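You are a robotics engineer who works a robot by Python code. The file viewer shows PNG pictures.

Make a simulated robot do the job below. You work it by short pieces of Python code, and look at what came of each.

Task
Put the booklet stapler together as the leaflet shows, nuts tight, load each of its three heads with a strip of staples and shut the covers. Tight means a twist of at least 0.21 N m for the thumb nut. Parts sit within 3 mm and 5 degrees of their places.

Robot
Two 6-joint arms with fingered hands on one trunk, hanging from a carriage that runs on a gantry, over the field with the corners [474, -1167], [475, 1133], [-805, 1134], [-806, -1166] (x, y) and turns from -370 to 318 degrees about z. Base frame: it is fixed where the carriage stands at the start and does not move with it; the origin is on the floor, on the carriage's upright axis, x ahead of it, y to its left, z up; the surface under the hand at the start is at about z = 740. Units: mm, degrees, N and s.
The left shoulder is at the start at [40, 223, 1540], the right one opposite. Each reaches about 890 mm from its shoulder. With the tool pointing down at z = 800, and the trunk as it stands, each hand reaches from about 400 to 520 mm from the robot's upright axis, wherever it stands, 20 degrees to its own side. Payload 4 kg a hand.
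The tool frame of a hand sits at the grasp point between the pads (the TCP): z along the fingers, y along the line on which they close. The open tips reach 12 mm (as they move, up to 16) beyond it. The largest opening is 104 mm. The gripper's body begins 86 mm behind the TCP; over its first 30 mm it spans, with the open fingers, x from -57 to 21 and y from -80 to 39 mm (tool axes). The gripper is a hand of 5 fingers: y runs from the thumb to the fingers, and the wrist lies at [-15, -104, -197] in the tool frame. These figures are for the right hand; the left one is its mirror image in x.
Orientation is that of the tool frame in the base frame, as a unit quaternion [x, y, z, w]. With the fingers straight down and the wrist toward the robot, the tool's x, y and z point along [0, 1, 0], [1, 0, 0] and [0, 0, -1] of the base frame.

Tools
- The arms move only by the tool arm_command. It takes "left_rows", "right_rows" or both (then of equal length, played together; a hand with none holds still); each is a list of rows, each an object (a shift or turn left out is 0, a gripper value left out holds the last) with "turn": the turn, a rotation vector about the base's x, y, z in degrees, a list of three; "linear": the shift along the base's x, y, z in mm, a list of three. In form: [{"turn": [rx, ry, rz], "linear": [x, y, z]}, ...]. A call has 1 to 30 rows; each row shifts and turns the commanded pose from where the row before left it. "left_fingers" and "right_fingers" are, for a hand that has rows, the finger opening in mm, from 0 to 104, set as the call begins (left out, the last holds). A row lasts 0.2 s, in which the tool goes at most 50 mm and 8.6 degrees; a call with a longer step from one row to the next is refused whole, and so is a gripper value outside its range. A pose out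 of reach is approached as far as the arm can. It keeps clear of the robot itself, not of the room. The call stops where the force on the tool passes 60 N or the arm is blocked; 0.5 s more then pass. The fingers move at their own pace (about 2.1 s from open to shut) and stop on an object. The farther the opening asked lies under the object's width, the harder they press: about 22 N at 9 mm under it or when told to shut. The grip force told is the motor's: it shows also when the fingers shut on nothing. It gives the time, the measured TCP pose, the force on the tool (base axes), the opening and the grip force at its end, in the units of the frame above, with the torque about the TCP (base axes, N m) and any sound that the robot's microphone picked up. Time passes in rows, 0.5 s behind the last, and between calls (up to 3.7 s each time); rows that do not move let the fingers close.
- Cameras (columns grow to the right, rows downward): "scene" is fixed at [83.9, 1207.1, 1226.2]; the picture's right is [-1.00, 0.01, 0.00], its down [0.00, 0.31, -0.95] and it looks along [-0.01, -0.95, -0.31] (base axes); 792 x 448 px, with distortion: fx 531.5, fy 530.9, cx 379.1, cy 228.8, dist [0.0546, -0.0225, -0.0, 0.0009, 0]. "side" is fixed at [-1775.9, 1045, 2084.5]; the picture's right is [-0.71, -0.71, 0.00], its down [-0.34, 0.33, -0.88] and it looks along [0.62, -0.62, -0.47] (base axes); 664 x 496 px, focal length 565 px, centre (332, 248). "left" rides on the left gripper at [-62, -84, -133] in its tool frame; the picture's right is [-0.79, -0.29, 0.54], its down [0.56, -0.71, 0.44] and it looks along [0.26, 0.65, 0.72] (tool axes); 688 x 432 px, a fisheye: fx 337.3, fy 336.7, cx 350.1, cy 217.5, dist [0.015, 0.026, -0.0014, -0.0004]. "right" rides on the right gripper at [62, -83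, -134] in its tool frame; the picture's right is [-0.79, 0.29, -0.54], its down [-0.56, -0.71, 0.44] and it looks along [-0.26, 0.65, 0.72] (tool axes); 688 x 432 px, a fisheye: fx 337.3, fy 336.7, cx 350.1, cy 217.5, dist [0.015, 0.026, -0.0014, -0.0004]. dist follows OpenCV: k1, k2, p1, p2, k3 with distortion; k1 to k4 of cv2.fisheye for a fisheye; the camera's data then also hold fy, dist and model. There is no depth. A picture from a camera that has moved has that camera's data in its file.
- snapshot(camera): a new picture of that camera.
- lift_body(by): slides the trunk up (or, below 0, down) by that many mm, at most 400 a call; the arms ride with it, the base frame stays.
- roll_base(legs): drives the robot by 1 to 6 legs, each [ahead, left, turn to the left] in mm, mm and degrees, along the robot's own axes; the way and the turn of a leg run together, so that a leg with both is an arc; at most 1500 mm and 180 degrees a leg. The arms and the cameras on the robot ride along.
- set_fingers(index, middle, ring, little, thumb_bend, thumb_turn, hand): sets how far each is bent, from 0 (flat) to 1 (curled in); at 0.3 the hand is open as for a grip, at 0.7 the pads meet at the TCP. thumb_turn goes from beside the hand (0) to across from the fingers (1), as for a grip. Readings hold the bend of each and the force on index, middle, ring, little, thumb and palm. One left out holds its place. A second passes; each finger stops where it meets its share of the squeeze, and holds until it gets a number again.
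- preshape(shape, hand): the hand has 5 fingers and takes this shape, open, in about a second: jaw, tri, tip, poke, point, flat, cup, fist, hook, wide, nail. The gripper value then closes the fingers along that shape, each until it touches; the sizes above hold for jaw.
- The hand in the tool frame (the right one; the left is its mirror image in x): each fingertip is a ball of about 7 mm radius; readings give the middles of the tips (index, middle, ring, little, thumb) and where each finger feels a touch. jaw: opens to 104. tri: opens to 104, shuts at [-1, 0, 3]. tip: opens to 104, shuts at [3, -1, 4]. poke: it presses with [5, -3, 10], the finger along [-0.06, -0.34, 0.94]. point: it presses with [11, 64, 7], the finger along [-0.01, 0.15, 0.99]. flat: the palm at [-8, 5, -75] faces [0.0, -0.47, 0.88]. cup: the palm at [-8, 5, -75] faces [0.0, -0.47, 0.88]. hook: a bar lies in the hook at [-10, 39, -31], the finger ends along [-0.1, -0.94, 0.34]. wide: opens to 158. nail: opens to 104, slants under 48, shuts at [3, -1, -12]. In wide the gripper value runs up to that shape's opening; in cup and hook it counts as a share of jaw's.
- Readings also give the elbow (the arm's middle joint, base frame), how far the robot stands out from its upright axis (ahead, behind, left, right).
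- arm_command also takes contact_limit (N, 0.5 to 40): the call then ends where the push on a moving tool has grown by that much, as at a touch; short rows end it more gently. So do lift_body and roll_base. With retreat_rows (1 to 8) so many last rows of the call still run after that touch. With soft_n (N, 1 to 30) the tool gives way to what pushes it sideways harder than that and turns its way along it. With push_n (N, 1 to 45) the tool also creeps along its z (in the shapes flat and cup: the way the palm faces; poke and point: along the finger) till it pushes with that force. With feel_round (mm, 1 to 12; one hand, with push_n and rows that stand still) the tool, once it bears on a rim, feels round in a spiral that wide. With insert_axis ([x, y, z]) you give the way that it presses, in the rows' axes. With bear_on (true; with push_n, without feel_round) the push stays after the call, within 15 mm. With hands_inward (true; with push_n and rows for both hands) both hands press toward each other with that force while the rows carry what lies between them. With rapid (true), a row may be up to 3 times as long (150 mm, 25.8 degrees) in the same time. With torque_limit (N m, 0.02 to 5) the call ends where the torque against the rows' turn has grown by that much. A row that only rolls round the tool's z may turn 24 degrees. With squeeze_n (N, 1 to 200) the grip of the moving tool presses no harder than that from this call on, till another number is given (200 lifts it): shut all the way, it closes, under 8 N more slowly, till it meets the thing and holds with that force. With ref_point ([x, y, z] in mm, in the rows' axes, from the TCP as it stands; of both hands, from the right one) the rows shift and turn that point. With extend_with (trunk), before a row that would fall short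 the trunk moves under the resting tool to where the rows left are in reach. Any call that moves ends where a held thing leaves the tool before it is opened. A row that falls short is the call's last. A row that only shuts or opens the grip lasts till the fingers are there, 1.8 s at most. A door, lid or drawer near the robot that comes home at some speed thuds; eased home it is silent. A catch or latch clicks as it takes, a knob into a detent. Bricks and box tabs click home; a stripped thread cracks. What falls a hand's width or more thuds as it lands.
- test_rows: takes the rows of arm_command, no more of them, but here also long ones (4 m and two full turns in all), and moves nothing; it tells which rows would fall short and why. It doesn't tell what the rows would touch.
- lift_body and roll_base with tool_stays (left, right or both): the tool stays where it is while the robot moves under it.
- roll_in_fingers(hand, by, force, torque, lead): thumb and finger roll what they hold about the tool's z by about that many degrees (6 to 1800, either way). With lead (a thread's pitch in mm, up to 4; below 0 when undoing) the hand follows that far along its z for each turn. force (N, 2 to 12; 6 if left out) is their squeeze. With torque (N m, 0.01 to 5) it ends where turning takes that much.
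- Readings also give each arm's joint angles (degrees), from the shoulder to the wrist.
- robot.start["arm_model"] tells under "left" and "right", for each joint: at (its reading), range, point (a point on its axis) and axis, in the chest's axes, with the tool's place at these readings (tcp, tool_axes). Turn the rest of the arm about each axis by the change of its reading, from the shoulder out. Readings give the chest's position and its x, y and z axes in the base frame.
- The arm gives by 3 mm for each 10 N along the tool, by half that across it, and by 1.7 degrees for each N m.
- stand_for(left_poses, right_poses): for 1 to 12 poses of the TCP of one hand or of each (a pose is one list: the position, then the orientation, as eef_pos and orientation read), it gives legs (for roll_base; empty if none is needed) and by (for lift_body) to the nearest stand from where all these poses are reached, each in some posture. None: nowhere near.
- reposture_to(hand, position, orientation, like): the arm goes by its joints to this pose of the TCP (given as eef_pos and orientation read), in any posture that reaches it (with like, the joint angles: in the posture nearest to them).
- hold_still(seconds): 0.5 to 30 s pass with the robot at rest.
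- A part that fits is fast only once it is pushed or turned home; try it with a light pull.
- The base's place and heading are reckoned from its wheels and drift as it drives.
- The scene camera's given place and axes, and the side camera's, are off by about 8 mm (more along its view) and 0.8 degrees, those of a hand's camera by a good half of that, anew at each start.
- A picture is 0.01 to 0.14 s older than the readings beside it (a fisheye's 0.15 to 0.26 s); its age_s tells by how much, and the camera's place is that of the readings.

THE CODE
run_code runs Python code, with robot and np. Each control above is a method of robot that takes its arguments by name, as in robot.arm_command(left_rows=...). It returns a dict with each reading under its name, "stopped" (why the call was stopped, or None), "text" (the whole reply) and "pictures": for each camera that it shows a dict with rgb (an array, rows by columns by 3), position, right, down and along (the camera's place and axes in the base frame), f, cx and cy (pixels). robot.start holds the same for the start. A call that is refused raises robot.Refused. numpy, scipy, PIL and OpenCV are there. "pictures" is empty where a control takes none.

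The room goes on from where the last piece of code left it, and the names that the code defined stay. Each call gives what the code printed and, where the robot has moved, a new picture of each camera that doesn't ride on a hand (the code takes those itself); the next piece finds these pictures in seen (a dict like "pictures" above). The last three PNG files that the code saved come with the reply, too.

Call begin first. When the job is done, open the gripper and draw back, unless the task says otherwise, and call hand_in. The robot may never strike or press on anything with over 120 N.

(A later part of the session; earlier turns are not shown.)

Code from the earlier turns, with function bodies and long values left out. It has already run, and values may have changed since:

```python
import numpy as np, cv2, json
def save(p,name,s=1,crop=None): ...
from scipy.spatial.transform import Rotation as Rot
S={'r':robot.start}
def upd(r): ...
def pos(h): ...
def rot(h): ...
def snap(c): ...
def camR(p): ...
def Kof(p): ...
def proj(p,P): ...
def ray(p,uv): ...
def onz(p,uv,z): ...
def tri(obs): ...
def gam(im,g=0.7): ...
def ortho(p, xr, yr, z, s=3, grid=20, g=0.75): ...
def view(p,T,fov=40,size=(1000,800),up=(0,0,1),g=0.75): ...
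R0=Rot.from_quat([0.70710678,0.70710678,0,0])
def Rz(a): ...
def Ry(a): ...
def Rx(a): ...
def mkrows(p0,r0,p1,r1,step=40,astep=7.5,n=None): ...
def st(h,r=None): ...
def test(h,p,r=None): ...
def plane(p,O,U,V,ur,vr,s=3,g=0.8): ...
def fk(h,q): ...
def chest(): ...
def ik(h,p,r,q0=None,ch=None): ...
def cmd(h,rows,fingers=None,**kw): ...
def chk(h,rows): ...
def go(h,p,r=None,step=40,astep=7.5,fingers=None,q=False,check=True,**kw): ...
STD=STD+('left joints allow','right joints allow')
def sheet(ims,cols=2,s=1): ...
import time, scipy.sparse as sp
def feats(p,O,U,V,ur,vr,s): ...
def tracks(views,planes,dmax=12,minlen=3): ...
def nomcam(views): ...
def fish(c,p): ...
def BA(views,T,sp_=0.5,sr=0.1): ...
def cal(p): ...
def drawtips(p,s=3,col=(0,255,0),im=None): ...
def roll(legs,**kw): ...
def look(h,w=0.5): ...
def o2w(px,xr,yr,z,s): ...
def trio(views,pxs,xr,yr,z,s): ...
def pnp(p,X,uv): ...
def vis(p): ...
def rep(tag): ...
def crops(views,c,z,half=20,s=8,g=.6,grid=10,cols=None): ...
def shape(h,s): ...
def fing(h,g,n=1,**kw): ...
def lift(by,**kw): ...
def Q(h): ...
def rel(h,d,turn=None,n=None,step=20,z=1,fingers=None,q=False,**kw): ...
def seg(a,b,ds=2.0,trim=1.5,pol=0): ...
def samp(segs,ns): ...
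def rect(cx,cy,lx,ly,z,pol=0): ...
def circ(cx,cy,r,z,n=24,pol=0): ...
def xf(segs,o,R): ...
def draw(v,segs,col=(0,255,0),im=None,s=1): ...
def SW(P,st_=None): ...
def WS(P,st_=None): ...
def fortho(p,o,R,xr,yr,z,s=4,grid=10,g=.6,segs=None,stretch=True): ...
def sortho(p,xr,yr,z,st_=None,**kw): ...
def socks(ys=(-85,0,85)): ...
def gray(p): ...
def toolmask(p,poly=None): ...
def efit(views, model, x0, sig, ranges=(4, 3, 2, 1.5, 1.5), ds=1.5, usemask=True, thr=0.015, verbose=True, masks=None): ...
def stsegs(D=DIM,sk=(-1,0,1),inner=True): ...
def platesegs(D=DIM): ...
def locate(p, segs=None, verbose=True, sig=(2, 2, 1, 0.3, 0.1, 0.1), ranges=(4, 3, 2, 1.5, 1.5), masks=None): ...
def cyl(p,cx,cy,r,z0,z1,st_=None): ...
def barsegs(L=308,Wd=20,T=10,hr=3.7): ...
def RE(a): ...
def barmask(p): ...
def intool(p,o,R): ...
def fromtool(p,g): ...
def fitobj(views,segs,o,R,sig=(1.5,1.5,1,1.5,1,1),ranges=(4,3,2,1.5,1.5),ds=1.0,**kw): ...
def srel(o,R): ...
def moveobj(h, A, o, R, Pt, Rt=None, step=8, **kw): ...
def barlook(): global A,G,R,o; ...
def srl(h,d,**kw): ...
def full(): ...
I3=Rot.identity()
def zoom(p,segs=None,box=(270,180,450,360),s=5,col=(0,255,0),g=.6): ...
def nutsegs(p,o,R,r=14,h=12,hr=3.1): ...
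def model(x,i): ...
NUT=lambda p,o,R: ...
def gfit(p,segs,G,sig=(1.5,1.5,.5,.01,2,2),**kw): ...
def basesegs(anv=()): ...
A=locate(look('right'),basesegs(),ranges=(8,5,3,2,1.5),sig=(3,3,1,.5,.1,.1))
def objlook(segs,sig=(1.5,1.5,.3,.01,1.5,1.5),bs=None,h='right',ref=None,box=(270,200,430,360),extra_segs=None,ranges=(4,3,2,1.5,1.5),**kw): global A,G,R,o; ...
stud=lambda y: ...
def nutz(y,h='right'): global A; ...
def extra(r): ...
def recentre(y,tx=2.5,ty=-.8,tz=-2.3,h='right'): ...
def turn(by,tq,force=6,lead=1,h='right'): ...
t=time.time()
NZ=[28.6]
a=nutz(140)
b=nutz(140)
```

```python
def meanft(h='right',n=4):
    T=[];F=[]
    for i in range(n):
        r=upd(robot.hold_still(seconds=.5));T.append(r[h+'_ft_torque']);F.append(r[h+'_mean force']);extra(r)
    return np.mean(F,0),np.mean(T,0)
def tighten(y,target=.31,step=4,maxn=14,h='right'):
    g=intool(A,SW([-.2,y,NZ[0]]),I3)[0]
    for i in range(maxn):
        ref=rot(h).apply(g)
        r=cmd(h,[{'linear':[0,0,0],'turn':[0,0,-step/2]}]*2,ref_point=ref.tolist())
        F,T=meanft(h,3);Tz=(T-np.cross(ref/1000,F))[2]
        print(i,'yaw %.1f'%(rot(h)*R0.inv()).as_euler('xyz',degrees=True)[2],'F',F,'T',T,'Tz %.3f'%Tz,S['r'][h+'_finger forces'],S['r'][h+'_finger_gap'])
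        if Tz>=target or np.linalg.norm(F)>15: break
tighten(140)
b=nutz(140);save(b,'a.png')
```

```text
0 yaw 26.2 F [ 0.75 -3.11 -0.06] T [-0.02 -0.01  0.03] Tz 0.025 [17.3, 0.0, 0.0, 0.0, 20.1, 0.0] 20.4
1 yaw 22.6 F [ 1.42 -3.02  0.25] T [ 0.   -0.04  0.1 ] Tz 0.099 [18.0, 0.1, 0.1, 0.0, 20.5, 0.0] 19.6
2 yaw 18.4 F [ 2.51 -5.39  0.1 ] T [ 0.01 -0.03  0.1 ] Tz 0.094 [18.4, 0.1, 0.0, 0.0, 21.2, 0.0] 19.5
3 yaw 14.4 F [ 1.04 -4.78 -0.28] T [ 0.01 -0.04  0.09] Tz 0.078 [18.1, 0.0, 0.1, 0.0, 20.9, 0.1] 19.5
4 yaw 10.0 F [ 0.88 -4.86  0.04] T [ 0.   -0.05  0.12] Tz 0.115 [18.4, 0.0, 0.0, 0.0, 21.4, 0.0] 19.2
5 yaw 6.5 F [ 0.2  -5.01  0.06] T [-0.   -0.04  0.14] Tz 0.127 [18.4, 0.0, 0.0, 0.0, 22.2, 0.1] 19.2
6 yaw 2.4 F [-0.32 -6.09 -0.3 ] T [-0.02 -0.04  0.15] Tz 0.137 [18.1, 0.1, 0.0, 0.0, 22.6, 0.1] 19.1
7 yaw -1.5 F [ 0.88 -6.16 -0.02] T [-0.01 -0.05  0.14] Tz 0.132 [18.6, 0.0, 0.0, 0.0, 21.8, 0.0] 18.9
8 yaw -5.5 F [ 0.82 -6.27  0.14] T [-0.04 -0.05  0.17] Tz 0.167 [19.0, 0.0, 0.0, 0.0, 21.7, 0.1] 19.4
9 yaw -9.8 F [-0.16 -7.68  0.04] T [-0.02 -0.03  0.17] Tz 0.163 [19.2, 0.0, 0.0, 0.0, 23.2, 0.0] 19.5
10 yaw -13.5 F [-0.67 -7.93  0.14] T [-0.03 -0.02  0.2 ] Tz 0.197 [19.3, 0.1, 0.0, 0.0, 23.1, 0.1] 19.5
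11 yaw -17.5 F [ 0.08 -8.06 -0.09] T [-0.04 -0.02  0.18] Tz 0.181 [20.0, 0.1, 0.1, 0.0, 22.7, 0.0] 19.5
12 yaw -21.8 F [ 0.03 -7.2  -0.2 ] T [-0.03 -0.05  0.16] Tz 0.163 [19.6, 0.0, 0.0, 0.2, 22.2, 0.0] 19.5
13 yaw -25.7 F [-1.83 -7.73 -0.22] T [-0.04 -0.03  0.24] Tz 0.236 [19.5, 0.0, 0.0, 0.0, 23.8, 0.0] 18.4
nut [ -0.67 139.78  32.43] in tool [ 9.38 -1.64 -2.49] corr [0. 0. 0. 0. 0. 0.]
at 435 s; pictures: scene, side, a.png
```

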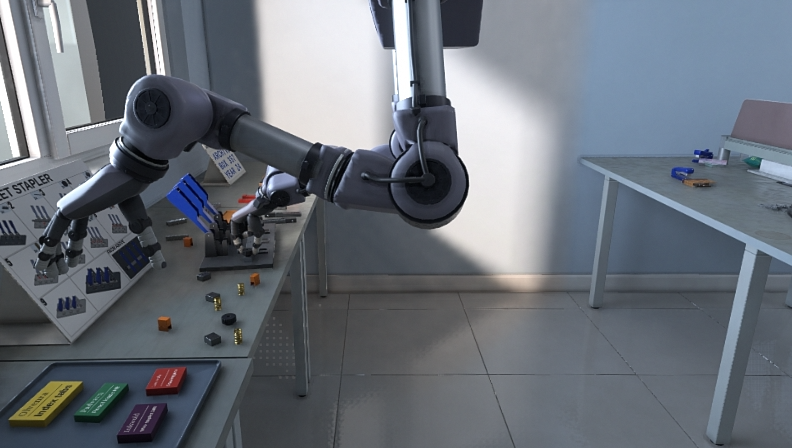

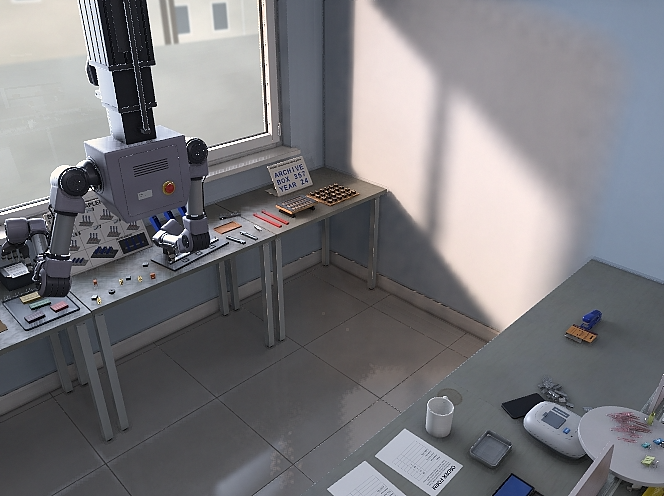

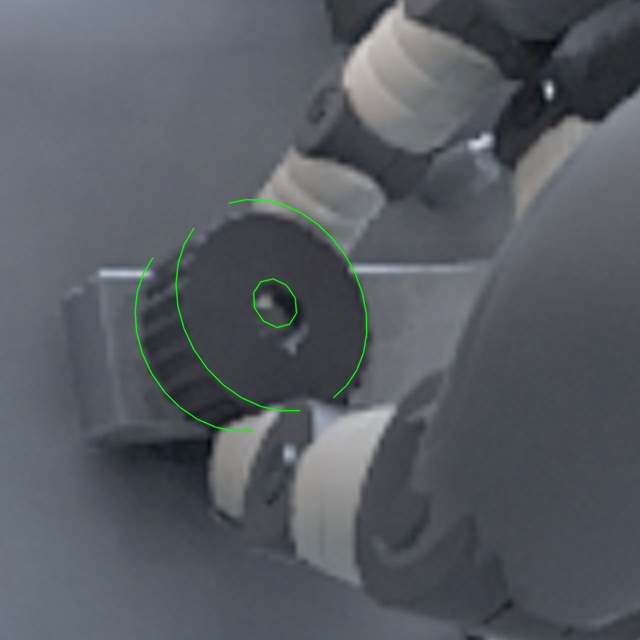

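```python
def tighten(y,target=.31,step=5,maxn=14,h='right'):
    g=intool(A,SW([-.2,y,NZ[0]]),I3)[0];F=np.zeros(3);last=0
    for i in range(maxn):
        ref=rot(h).apply(g);d=np.clip(F*0.12,-.8,.8)*[1,1,0]
        r=cmd(h,[{'linear':(d/2).tolist(),'turn':[0,0,-step/2]}]*2,ref_point=ref.tolist())
        F,T=meanft(h,4);Tz=(T-np.cross(ref/1000,F))[2]
        print(i,'yaw %.1f'%(rot(h)*R0.inv()).as_euler('xyz',degrees=True)[2],'F',F,'T',T,'Tz %.3f'%Tz,S['r'][h+'_finger forces'],S['r'][h+'_finger_gap'])
        if (Tz+last)/2>=target or Tz>target+.08 or np.linalg.norm(F)>15: break
        last=Tz
fing('right',40,n=2)
rel('right',[0,0,20],n=3)
go('right',SW([0,137,48]),Rz(45)*R0)
NZ=[28.7]
a=nutz(140);recentre(140,tx=3.3,ty=-1,tz=6);a=nutz(140);recentre(140,tx=3.0,ty=-1,tz=-1);a=nutz(140)
fing('right',5,n=3);st('right')
tighten(140,.30)
save(a,'a.png')
```

```text
right pos [394.1 -57.5 798.8] rpy [  0.12   0.19 -26.15] F [-0.6, -0.2, 0.6] T [-0.03, 0.03, -0.03] gap 41.2 gf 0.1 ff [0.0, 0.2, 0.0, 0.0, 0.0, 0.0] stop None
right pos [399.3 -56.3 800.1] rpy [-0.42 -0.18 44.97] F [-0.4, 0.3, 0.0] T [-0.01, 0.02, -0.01] gap 41.2 gf 0.0 ff [0.0, 0.0, 0.1, 0.1, 0.0, 0.1] stop None
nut [ -0.26 140.08  29.16] in tool [ 3.69  0.1  19.71] corr [-0.32 -0.17  0.31 -0.   -0.01 -0.  ]
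nut [ -0.29 140.12  28.67] in tool [ 4.05 -0.35  6.48] corr [-0.58 -0.06 -1.18 -0.04  0.    0.02]
nut [ -0.23 140.17  28.54] in tool [ 2.25 -1.74 -1.47] corr [-0.8  -0.46 -0.38  0.03 -0.    0.  ]
right pos [399.6 -54.6 776.5] rpy [-0.32 -0.13 44.82] F [-2.1, -0.1, -0.3] T [0.03, 0.01, -0.06] gap 20.6 gf 22.1 ff [20.1, 0.0, 0.1, 0.0, 20.7, 0.0] stop None
0 yaw 40.4 F [-3.29  0.13  0.03] T [0.04 0.01 0.1 ] Tz 0.095 [20.5, 0.0, 0.1, 0.1, 21.9, 0.0] 19.8
1 yaw 35.3 F [-2.62 -0.01  0.11] T [ 0.03 -0.01  0.22] Tz 0.214 [22.0, 0.1, 0.0, 0.0, 24.0, 0.0] 19.9
2 yaw 30.5 F [-0.53  1.51  0.15] T [0.02 0.02 0.24] Tz 0.249 [23.5, 0.0, 0.1, 0.1, 22.8, 0.0] 20.3
3 yaw 25.7 F [ 0.18 -0.78  0.06] T [ 0.01 -0.01  0.25] Tz 0.248 [22.5, 0.0, 0.0, 0.0, 23.6, 0.0] 19.8
4 yaw 20.8 F [ 0.07 -0.4   0.04] T [0.01 0.01 0.27] Tz 0.269 [23.0, 0.1, 0.0, 0.1, 24.1, 0.1] 19.8
5 yaw 15.8 F [-2.06  1.31  0.7 ] T [0.01 0.01 0.28] Tz 0.283 [23.1, 0.1, 0.0, 0.1, 24.4, 0.0] 19.8
6 yaw 10.7 F [-0.34  0.04  0.06] T [ 0.03 -0.02  0.28] Tz 0.282 [23.2, 0.1, 0.0, 0.0, 24.5, 0.1] 19.8
7 yaw 5.7 F [-1.5  -0.99 -0.32] T [ 0.   -0.    0.33] Tz 0.325 [22.4, 0.1, 0.0, 0.0, 25.3, 0.1] 19.8
at 468 s; pictures: scene, side, a.png
```

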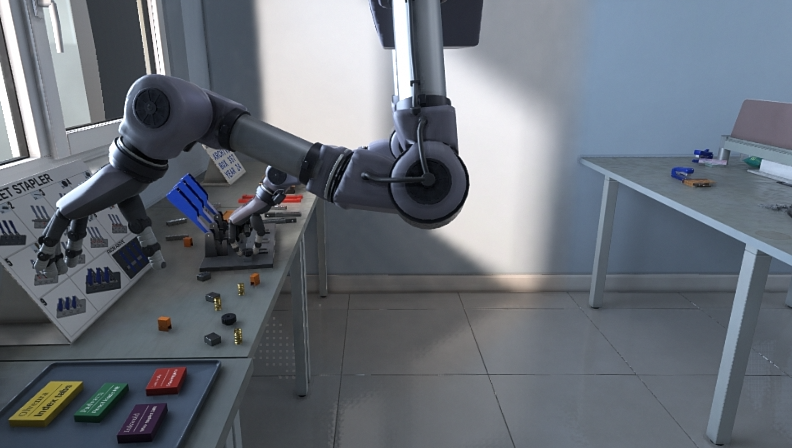

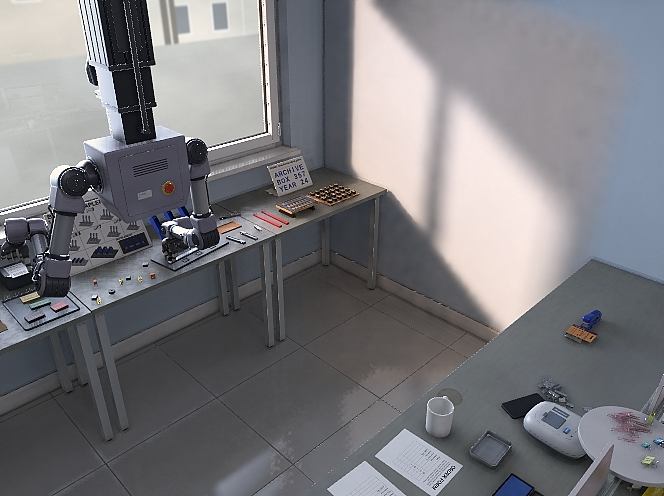

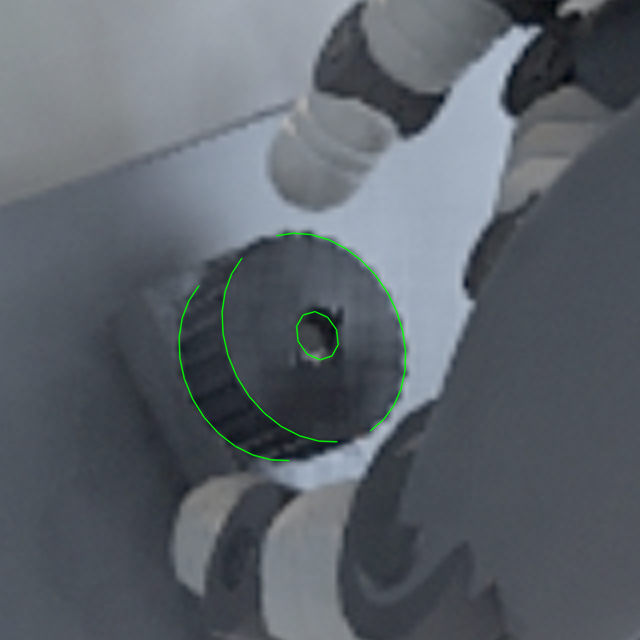

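```python
fing('right',46,n=2)
rel('right',[0,0,70],n=5)
go('right',[375,-50,850],R0)
roll([[-20,290,1.2]])
go('right',[362,252,800],R0)
p=look('right');print(Q('right'))
save(ortho(p,(320,420),(210,310),754.8,6,10),'b.png')
o,R=fitobj([p],NUT,np.array([364,259,754.8]),I3,sig=(3,3,.3,.01,.01,.01),ds=.5,ranges=(8,5,3,2,1.5),usemask=False);print(o)
save(zoom(p,xf(NUT(p,o,R),o,R),box=(230,200,430,380),s=4),'a.png')
```

```text
right pos [397.7 -57.5 849. ] rpy [-0.01 -0.16  5.11] F [0.5, 0.1, 0.2] T [0.03, -0.02, -0.02] gap 46.4 gf 0.1 ff [0.0, 0.0, 0.0, 0.0, 0.0, 0.0] stop None
right pos [373.7 -50.8 849. ] rpy [ 0.08 -0.24 -0.16] F [-0.1, -0.2, -0.1] T [0.02, 0.0, 0.02] gap 46.4 gf 0.0 ff [0.0, 0.1, 0.0, 0.0, 0.0, 0.1] stop None
base [-15.3, 502.1, 0.0] None
right pos [363.2 251.9 800.9] rpy [0.08 0.4  0.24] F [1.1, 0.2, 0.8] T [0.02, 0.01, 0.0] gap 46.4 gf 0.0 ff [0.0, 0.0, 0.0, 0.0, 0.0, 0.0] stop None
[-16.1, -3.9, 0.0, 100.1, -3.0, -47.2, -1.3]
efit n [176] of [176] med px 0.19 x [ 1.1  -0.33 -0.35 -0.    0.    0.  ] sd [0.13 0.1  0.27 0.01 0.01 0.01]
[365.1  258.67 754.45]
at 476 s; pictures: scene, side, b.png, a.png
```

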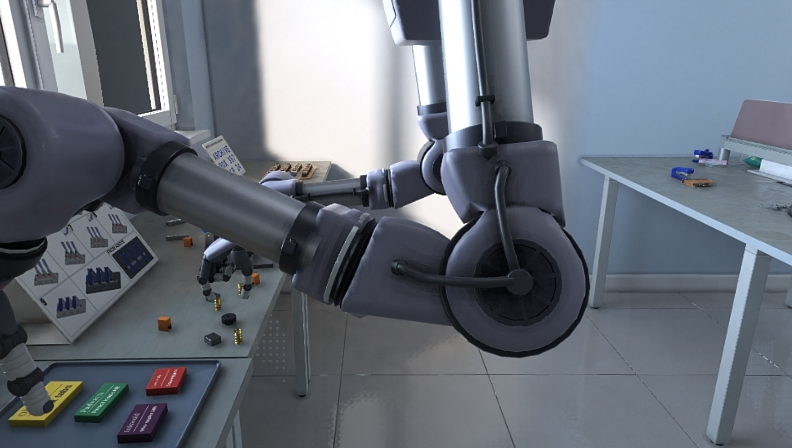

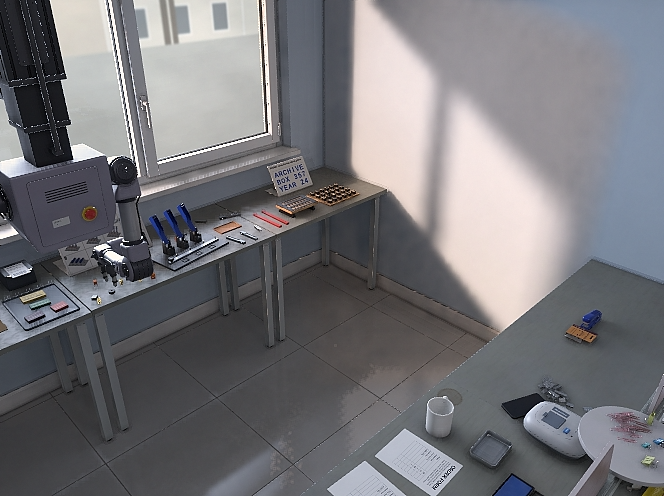

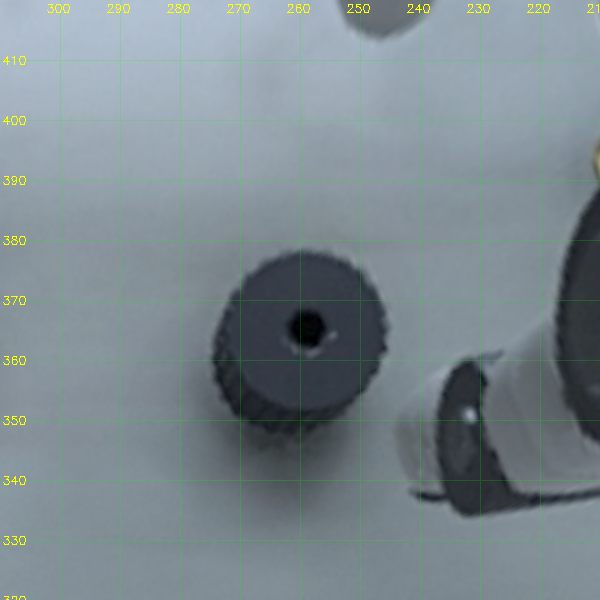

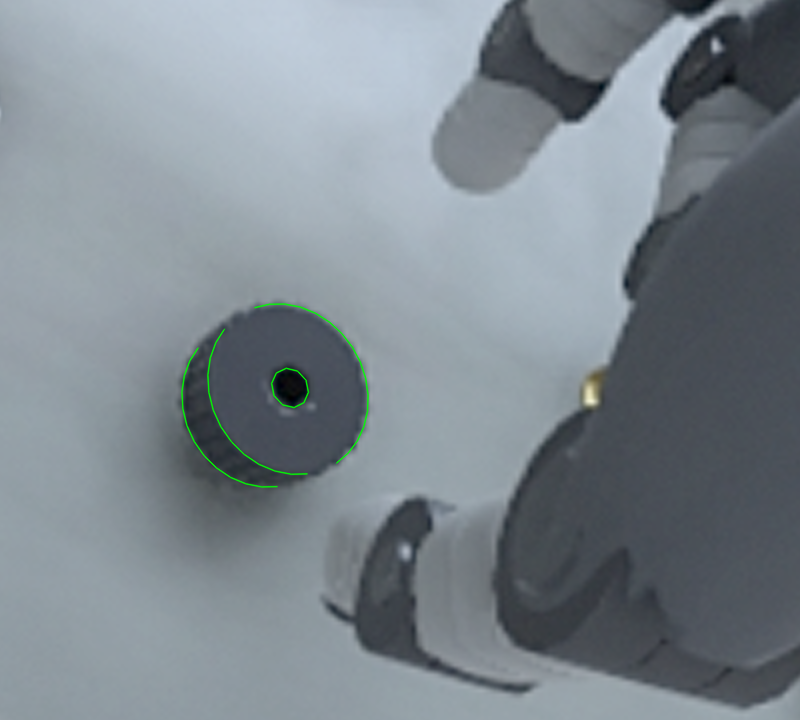

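```python
def tolocal(p,o,g,h='right',step=10,**kw):
    # move so that point o (seen in p) comes to tool coordinates g
    d=o-Rot.from_quat(p['q']).apply(g)-p['tcp'];return rel(h,d,step=step,**kw)
tolocal(p,o,[3.8,-1,16])
p=look('right');o,R=fitobj([p],NUT,np.r_[o[:2],754.6],I3,sig=(3,3,.3,.01,.01,.01),ds=.5,ranges=(5,3,2,1.5),usemask=False);g=intool(p,o,R)[0];print(o,g)
a=zoom(p,xf(NUT(p,o,R),o,R),s=4)
assert np.hypot(g[0]-3.8,g[1]+1)<3
tolocal(p,o,[3.8,-1,g[2]-2],q=True)
rel('right',[0,0,-20],n=10,z=0,contact_limit=2.5)
rel('right',[0,0,1])
fing('right',15,n=4,squeeze_n=10);st('right')
rel('right',[0,0,30],n=5)
p1=look('right');print(p1['tips'],S['r']['right_finger forces'])
G=(np.array([4.5,-1,-2.2]),Rot.from_quat(p1['q']).inv())
o,R=gfit(p1,NUT,G,ranges=(5,3,2,1.5));G=intool(p1,o,R);print(G[0],R.as_euler('ZYX',degrees=True))
save(np.hstack([a,zoom(p1,xf(NUT(p1,o,R),o,R),s=4)]),'a.png')
```

```text
right pos [367.  253.2 769.5] rpy [0.08 0.4  0.24] F [0.5, -0.1, -0.3] T [0.04, 0.01, -0.01] gap 46.4 gf 0.0 ff [0.0, 0.1, 0.0, 0.1, 0.0, 0.0] stop None
efit n [175] of [176] med px 0.20 x [ 0.42 -1.23 -0.4   0.    0.    0.  ] sd [0.14 0.1  0.25 0.01 0.01 0.01]
[365.52 257.44 754.2 ] [ 4.12 -1.16 15.41]
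  >> stopped in row 10 (right hand): the force on the tool changed by as much as was asked; the commanded pose now lies on the row's line, as far along as the tool got
right pos [366.5 254.9 751. ] rpy [0.   0.32 0.24] F [-0.4, 0.0, 2.7] T [0.08, -0.05, 0.02] gap 44.2 gf 0.1 ff [2.4, 0.0, 0.0, 0.1, 0.1, 0.0] stop stopped in row 10 (right hand): the force on the tool changed by as much as was asked; the commanded pose now lies on the row's line, as far along as the tool got
right pos [366.2 254.5 751.1] rpy [0.08 0.4  0.24] F [0.0, -0.7, 0.9] T [-0.02, -0.01, -0.02] gap 46.4 gf 0.0 ff [0.5, 0.1, 0.0, 0.0, 0.0, 0.0] stop None
right pos [366.3 254.7 751.1] rpy [0.08 0.4  0.24] F [-0.7, 0.1, -0.9] T [-0.01, 0.0, -0.02] gap 22.5 gf 9.9 ff [8.8, 0.0, 0.0, 0.0, 8.9, 0.0] stop None
right pos [364.7 255.1 782.8] rpy [0.08 0.4  0.24] F [0.0, -0.3, -0.3] T [0.0, 0.07, -0.01] gap 23.0 gf 10.3 ff [8.7, 0.1, 0.1, 0.0, 8.8, 0.0] stop None
[[7.3, 15.7, 3.6], [-10.4, -2.3, -58.4], [-27.3, -5.4, -65.9], [-42.4, -6.9, -69.9], [-1.2, -18.6, 3.4]] [8.8, 0.0, 0.0, 0.1, 8.6, 0.0]
efit n [115] of [137] med px 0.12 x [ 0.23 -0.91  0.23 -0.    0.38  2.05] sd [0.21 0.16 0.35 0.01 0.63 0.67]
[ 3.59 -0.77 -2.43] [-0.    0.38  2.05]
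at 485 s; pictures: scene, side, a.png
```

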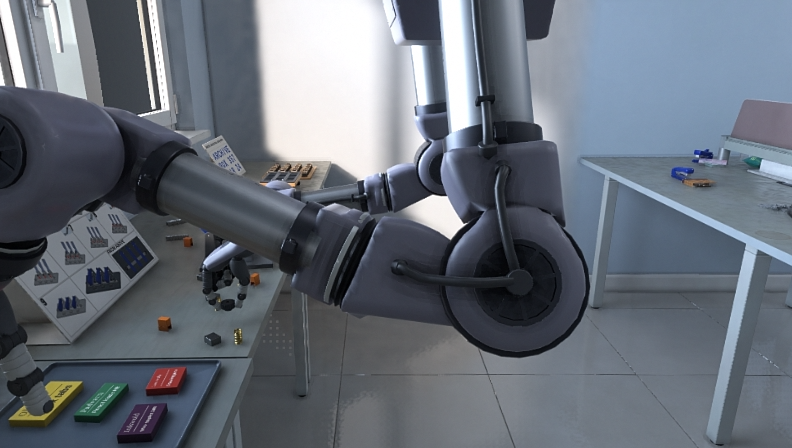

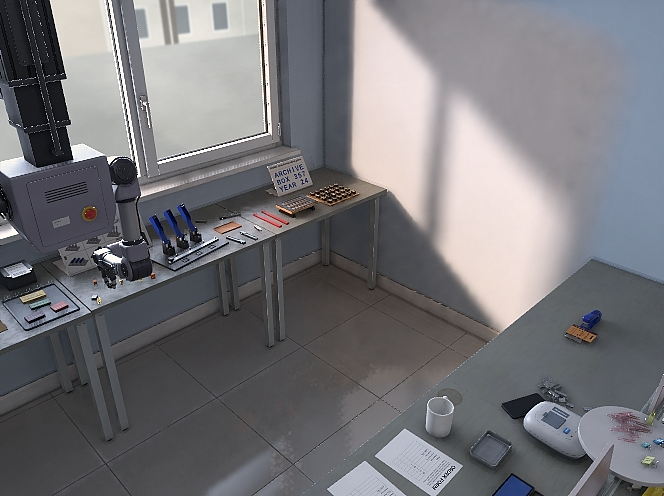

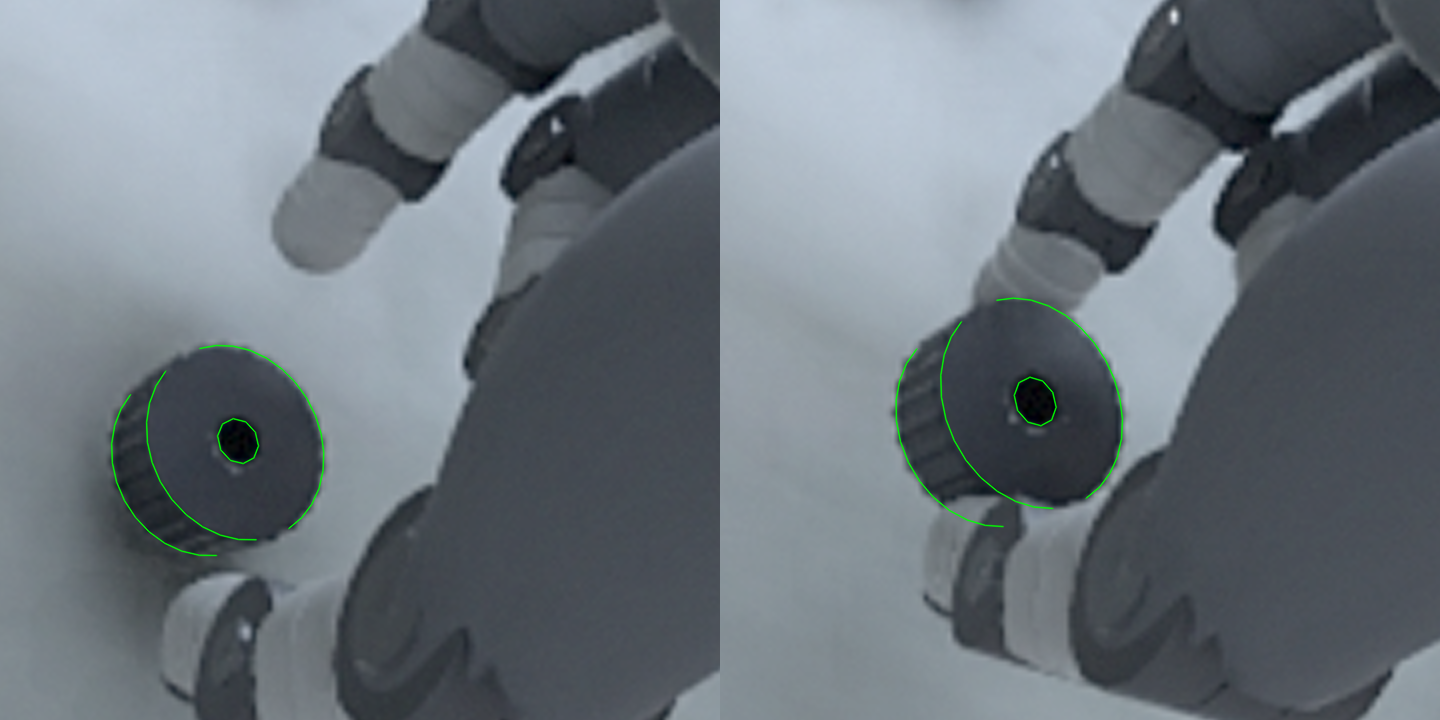

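```python
go('right',[385,240,860],Rz(8.7)*R0)
roll([[25,-560,0]])
go('right',SW([1,-143.5,60]),Rz(8.7)*R0)
objlook(NUT,extra_segs=stud(-140),ranges=(8,5,3,2,1.5))
rel('right',SW([-.2,-140,46])-o,step=8)
objlook(NUT,extra_segs=stud(-140))
```

```text
right pos [385.5 239.5 860.7] rpy [-0.26 -0.22  8.44] F [-0.5, -0.3, 0.1] T [-0.02, -0.04, 0.01] gap 23.0 gf 10.0 ff [8.7, 0.1, 0.1, 0.0, 8.7, 0.1] stop None
base [5.1, -55.9, 0.2] None
right pos [ 439.  -335.4  810.5] rpy [-0.15  0.17  8.6 ] F [-0.5, -0.7, -0.5] T [-0.01, -0.01, -0.02] gap 21.9 gf 9.8 ff [8.5, 0.0, 0.0, 0.1, 8.4, 0.1] stop None
obj [  -1.07 -139.45   61.88] [-0.21  0.32  0.34] in tool [ 3.9  -0.53 -2.5 ] corr [-1.05 -1.4   0.11 -0.14  0.    0.03] F [0.03, 0.32, 0.52] ff [8.4, 0.0, 0.1, 0.0, 8.5, 0.0]
right pos [ 440.7 -335.3  796.1] rpy [-0.06  0.25  8.6 ] F [-0.4, 0.8, 0.3] T [-0.04, 0.0, 0.01] gap 21.9 gf 9.8 ff [8.4, 0.0, 0.1, 0.1, 8.4, 0.0] stop None
obj [  -0.72 -138.62   47.03] [-0.23  0.39  0.12] in tool [ 3.95 -0.6  -2.61] corr [ 0.25 -2.05  0.76 -0.13  0.01  0.04] F [-0.01, 0.28, -0.21] ff [8.5, 0.0, 0.0, 0.1, 8.4, 0.0]
at 493 s; pictures: scene, side, a.png
```

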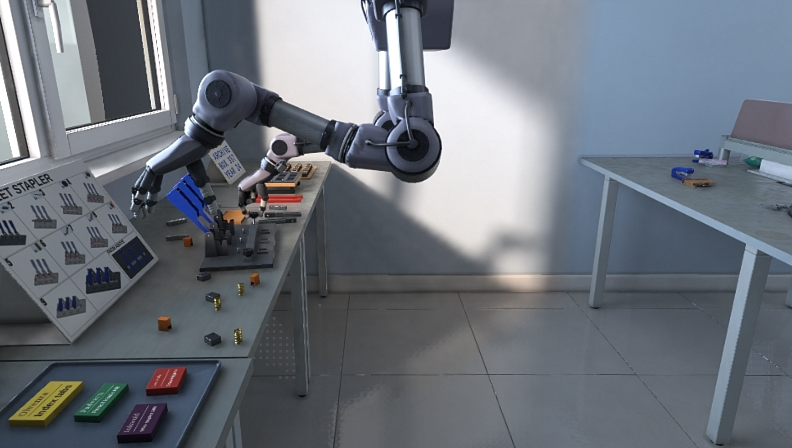

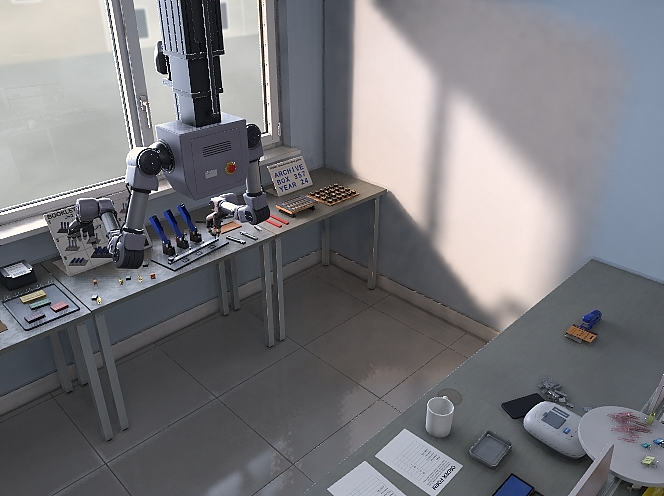

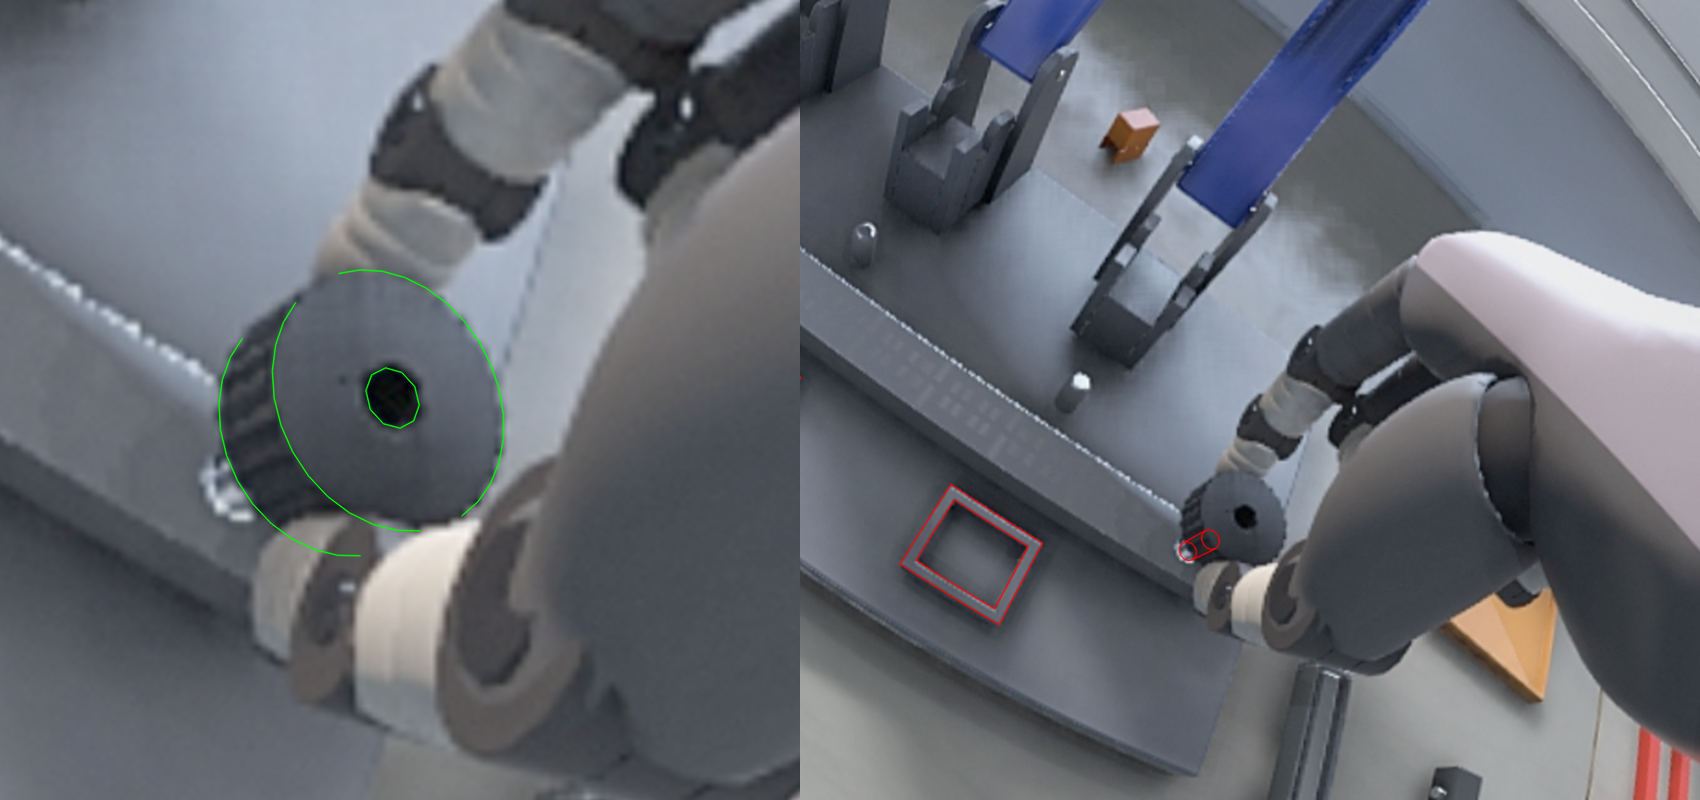

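```python
srl('right',[0.4,-1.3,-2],n=1)
objlook(NUT,extra_segs=stud(-140))
e=np.array([-.4,-139.8])-WS(o)[:2]
if np.linalg.norm(e)>.4: srl('right',[e[0],e[1],-1],n=1)
srl('right',[0,0,-14],n=16,z=0,contact_limit=2.5)
objlook(NUT,extra_segs=stud(-140))
```

```text
right pos [ 441.7 -336.2  793.9] rpy [-0.15  0.17  8.6 ] F [0.2, -0.4, 0.0] T [-0.01, 0.0, 0.03] gap 21.9 gf 9.8 ff [8.4, 0.0, 0.0, 0.0, 8.4, 0.0] stop None
obj [  -0.01 -140.75   46.05] [-0.21  0.36  0.06] in tool [ 3.99 -0.66 -2.72] corr [ 0.17 -0.91 -0.44 -0.15  0.01  0.03] F [-0.26, -0.25, 0.04] ff [8.4, 0.0, 0.0, 0.0, 8.4, 0.0]
right pos [ 440.  -334.3  792.9] rpy [-0.15  0.17  8.6 ] F [0.0, -0.3, 0.7] T [0.01, -0.03, -0.02] gap 22.1 gf 10.3 ff [9.0, 0.0, 0.0, 0.1, 8.9, 0.1] stop None
  >> stopped in row 5 (right hand): the force on the tool changed by as much as was asked; the commanded pose now lies on the row's line, as far along as the tool got
right pos [ 440.9 -334.2  791.1] rpy [-0.06  0.25  8.6 ] F [0.1, -0.6, 0.2] T [0.01, 0.02, 0.01] gap 21.9 gf 10.2 ff [8.3, 0.1, 0.0, 0.1, 8.3, 0.1] stop stopped in row 5 (right hand): the force on the tool changed by as much as was asked; the commanded pose now lies on the row's line, as far along as the tool got
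obj [  -0.12 -139.04   42.32] [-0.23  0.73 -0.18] in tool [ 3.99 -0.76 -2.76] corr [ 0.54 -1.    0.82 -0.12  0.02  0.03] F [-0.32, -0.46, 0.4] ff [9.0, 0.0, 0.0, 0.1, 9.2, 0.1]
at 497 s; pictures: scene, side, a.png
```

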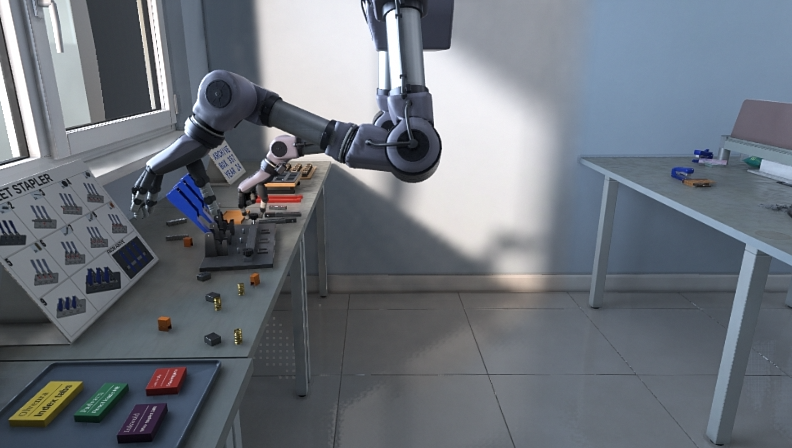

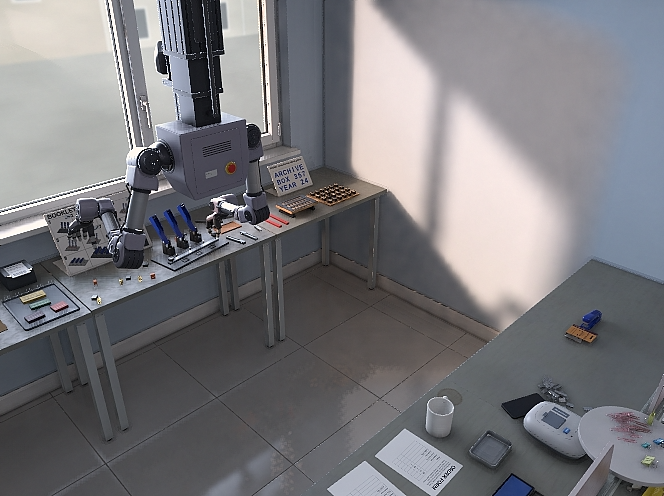

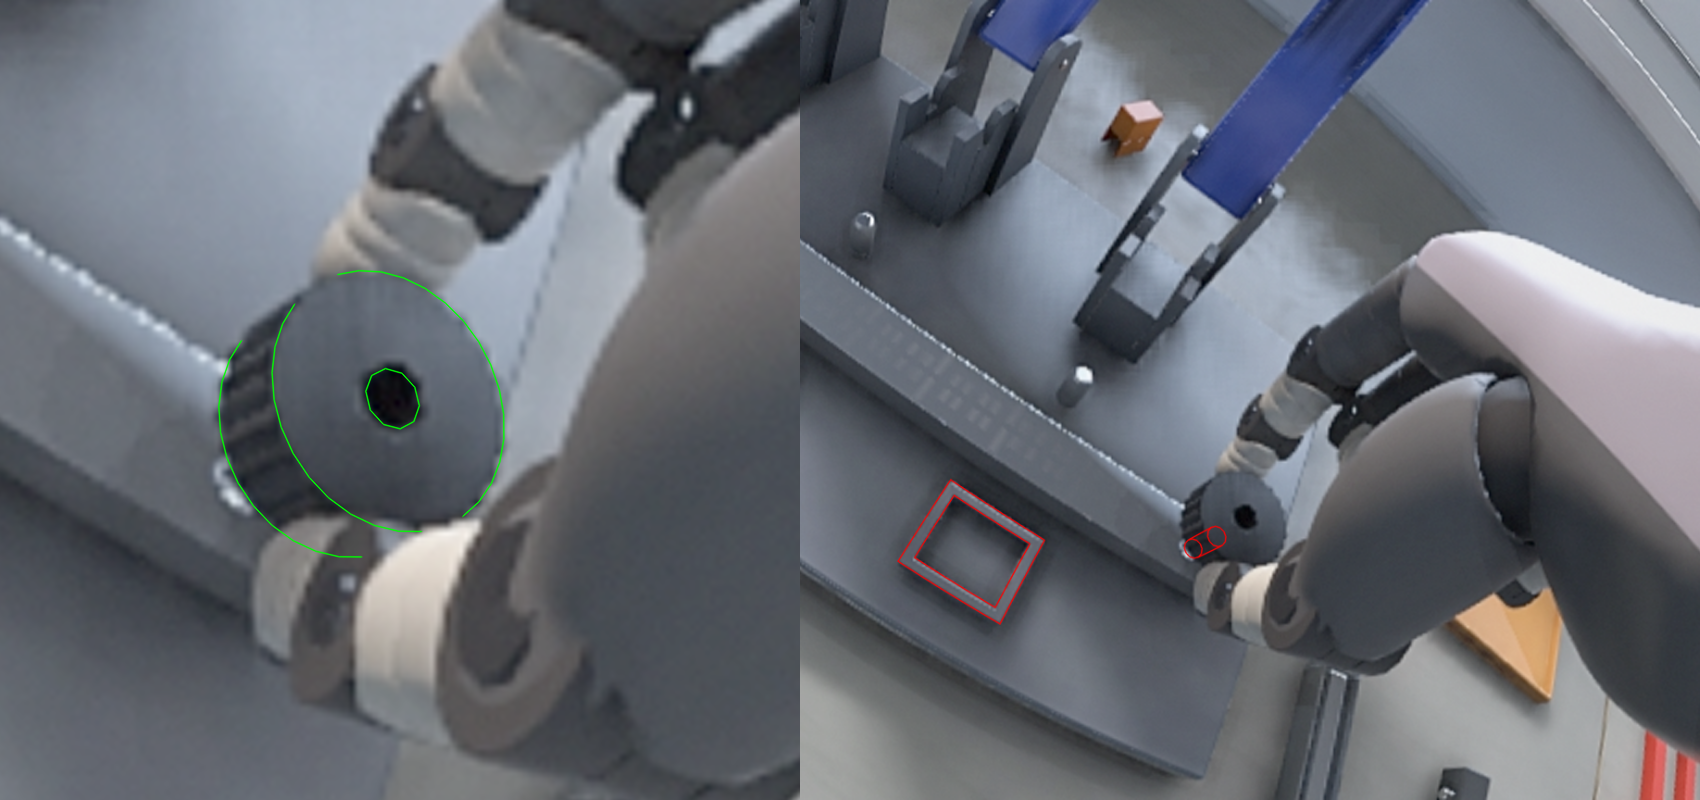

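```python
srl('right',[-0.1,-0.5,0.3],n=1)
objlook(NUT,extra_segs=stud(-140))
srl('right',[0,0,-12],n=15,z=0,contact_limit=2.5)
objlook(NUT,extra_segs=stud(-140))
```

```text
right pos [ 441.3 -335.5  791.2] rpy [-0.06  0.25  8.6 ] F [-1.0, 0.5, 0.6] T [0.01, 0.02, 0.0] gap 21.5 gf 9.8 ff [8.6, 0.0, 0.0, 0.0, 9.4, 0.1] stop None
obj [   0.59 -139.77   43.15] [-0.17  1.13  1.63] in tool [ 3.67 -0.75 -2.87] corr [-0.62 -1.81 -0.08 -0.16  0.02  0.04] F [-0.75, -0.02, 0.27] ff [8.7, 0.0, 0.0, 0.0, 9.2, 0.0]
  >> stopped in row 4 (right hand): the force on the tool changed by as much as was asked; the commanded pose now lies on the row's line, as far along as the tool got
right pos [ 441.8 -336.1  790.9] rpy [-0.06  0.25  8.6 ] F [-0.1, -0.8, 0.7] T [-0.03, -0.01, 0.0] gap 22.0 gf 10.2 ff [8.8, 0.1, 0.0, 0.1, 9.4, 0.0] stop stopped in row 4 (right hand): the force on the tool changed by as much as was asked; the commanded pose now lies on the row's line, as far along as the tool got
obj [   0.58 -141.43   42.6 ] [-0.14  1.74  3.87] in tool [ 3.29 -0.56 -2.95] corr [-0.21 -1.01  0.24 -0.16  0.02  0.04] F [-0.38, 0.3, 1.24] ff [8.9, 0.0, 0.0, 0.0, 9.8, 0.0]
at 500 s; pictures: scene, side, a.png
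```

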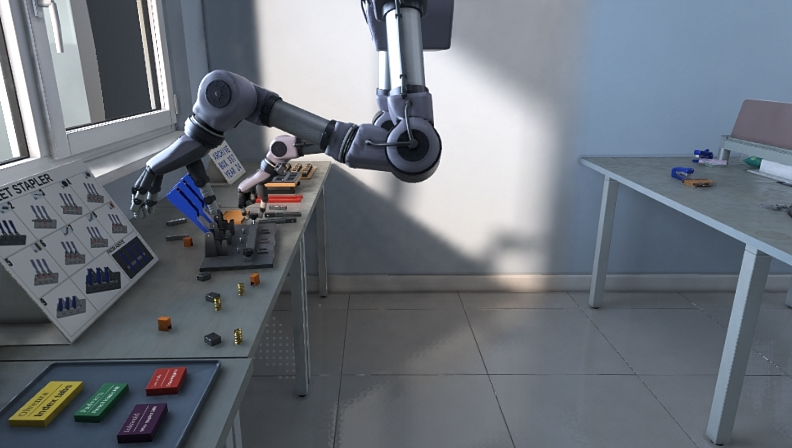

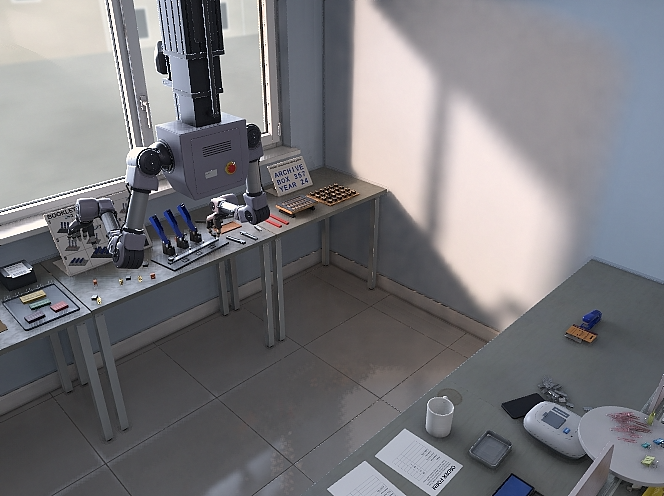

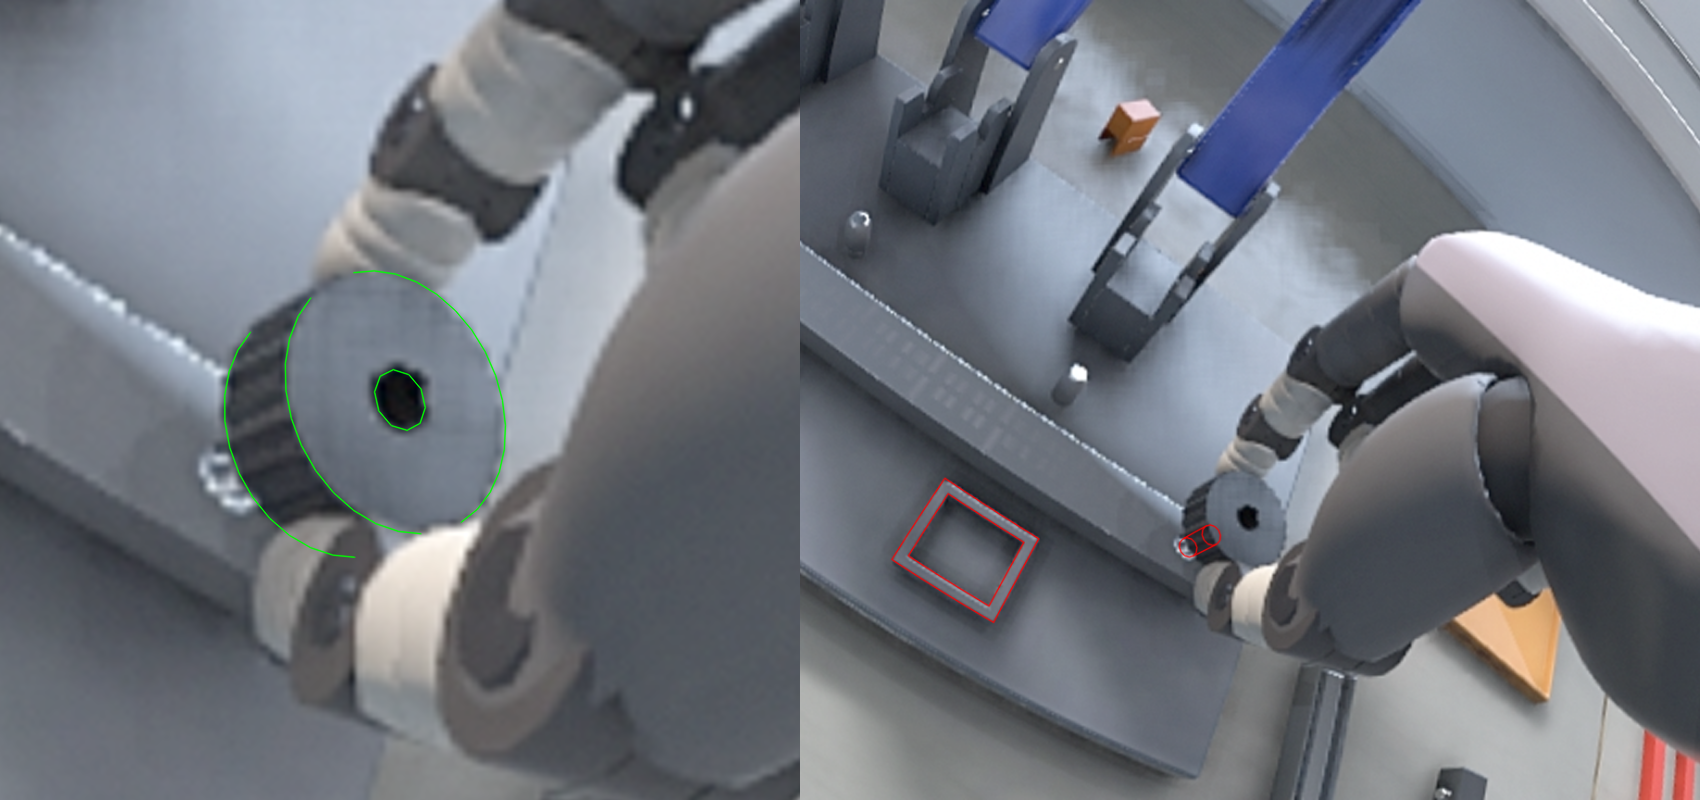

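```python
srl('right',[0,0,3],n=2)
fing('right',5,n=2,squeeze_n=18)
for i in range(2): objlook(NUT,sig=(1.5,1.5,.3,.01,4,4),extra_segs=stud(-140))
print(WS(o+R.apply([0,0,-16])))
```

```text
right pos [ 441.9 -335.7  793.9] rpy [-0.06  0.25  8.6 ] F [0.4, -0.1, 0.3] T [0.01, -0.02, 0.04] gap 22.1 gf 9.4 ff [9.0, 0.0, 0.0, 0.0, 9.1, 0.0] stop None
obj [   0.76 -140.5    46.07] [-0.32  1.28 -0.61] in tool [ 3.5  -0.22 -3.11] corr [ 0.25 -1.29  0.03 -0.13  0.01  0.03] F [-0.11, -0.24, -0.31] ff [16.7, 0.0, 0.1, 0.2, 16.7, 0.0]
obj [   0.67 -140.48   46.17] [-0.33  1.31 -0.66] in tool [ 3.55 -0.29 -3.22] corr [ 0.26 -1.36  0.05 -0.12  0.01  0.03] F [0.16, 0.06, -0.22] ff [16.8, 0.2, 0.0, 0.0, 16.7, 0.0]
[   0.31 -140.66   30.17]
at 502 s; pictures: scene, side, a.png
```

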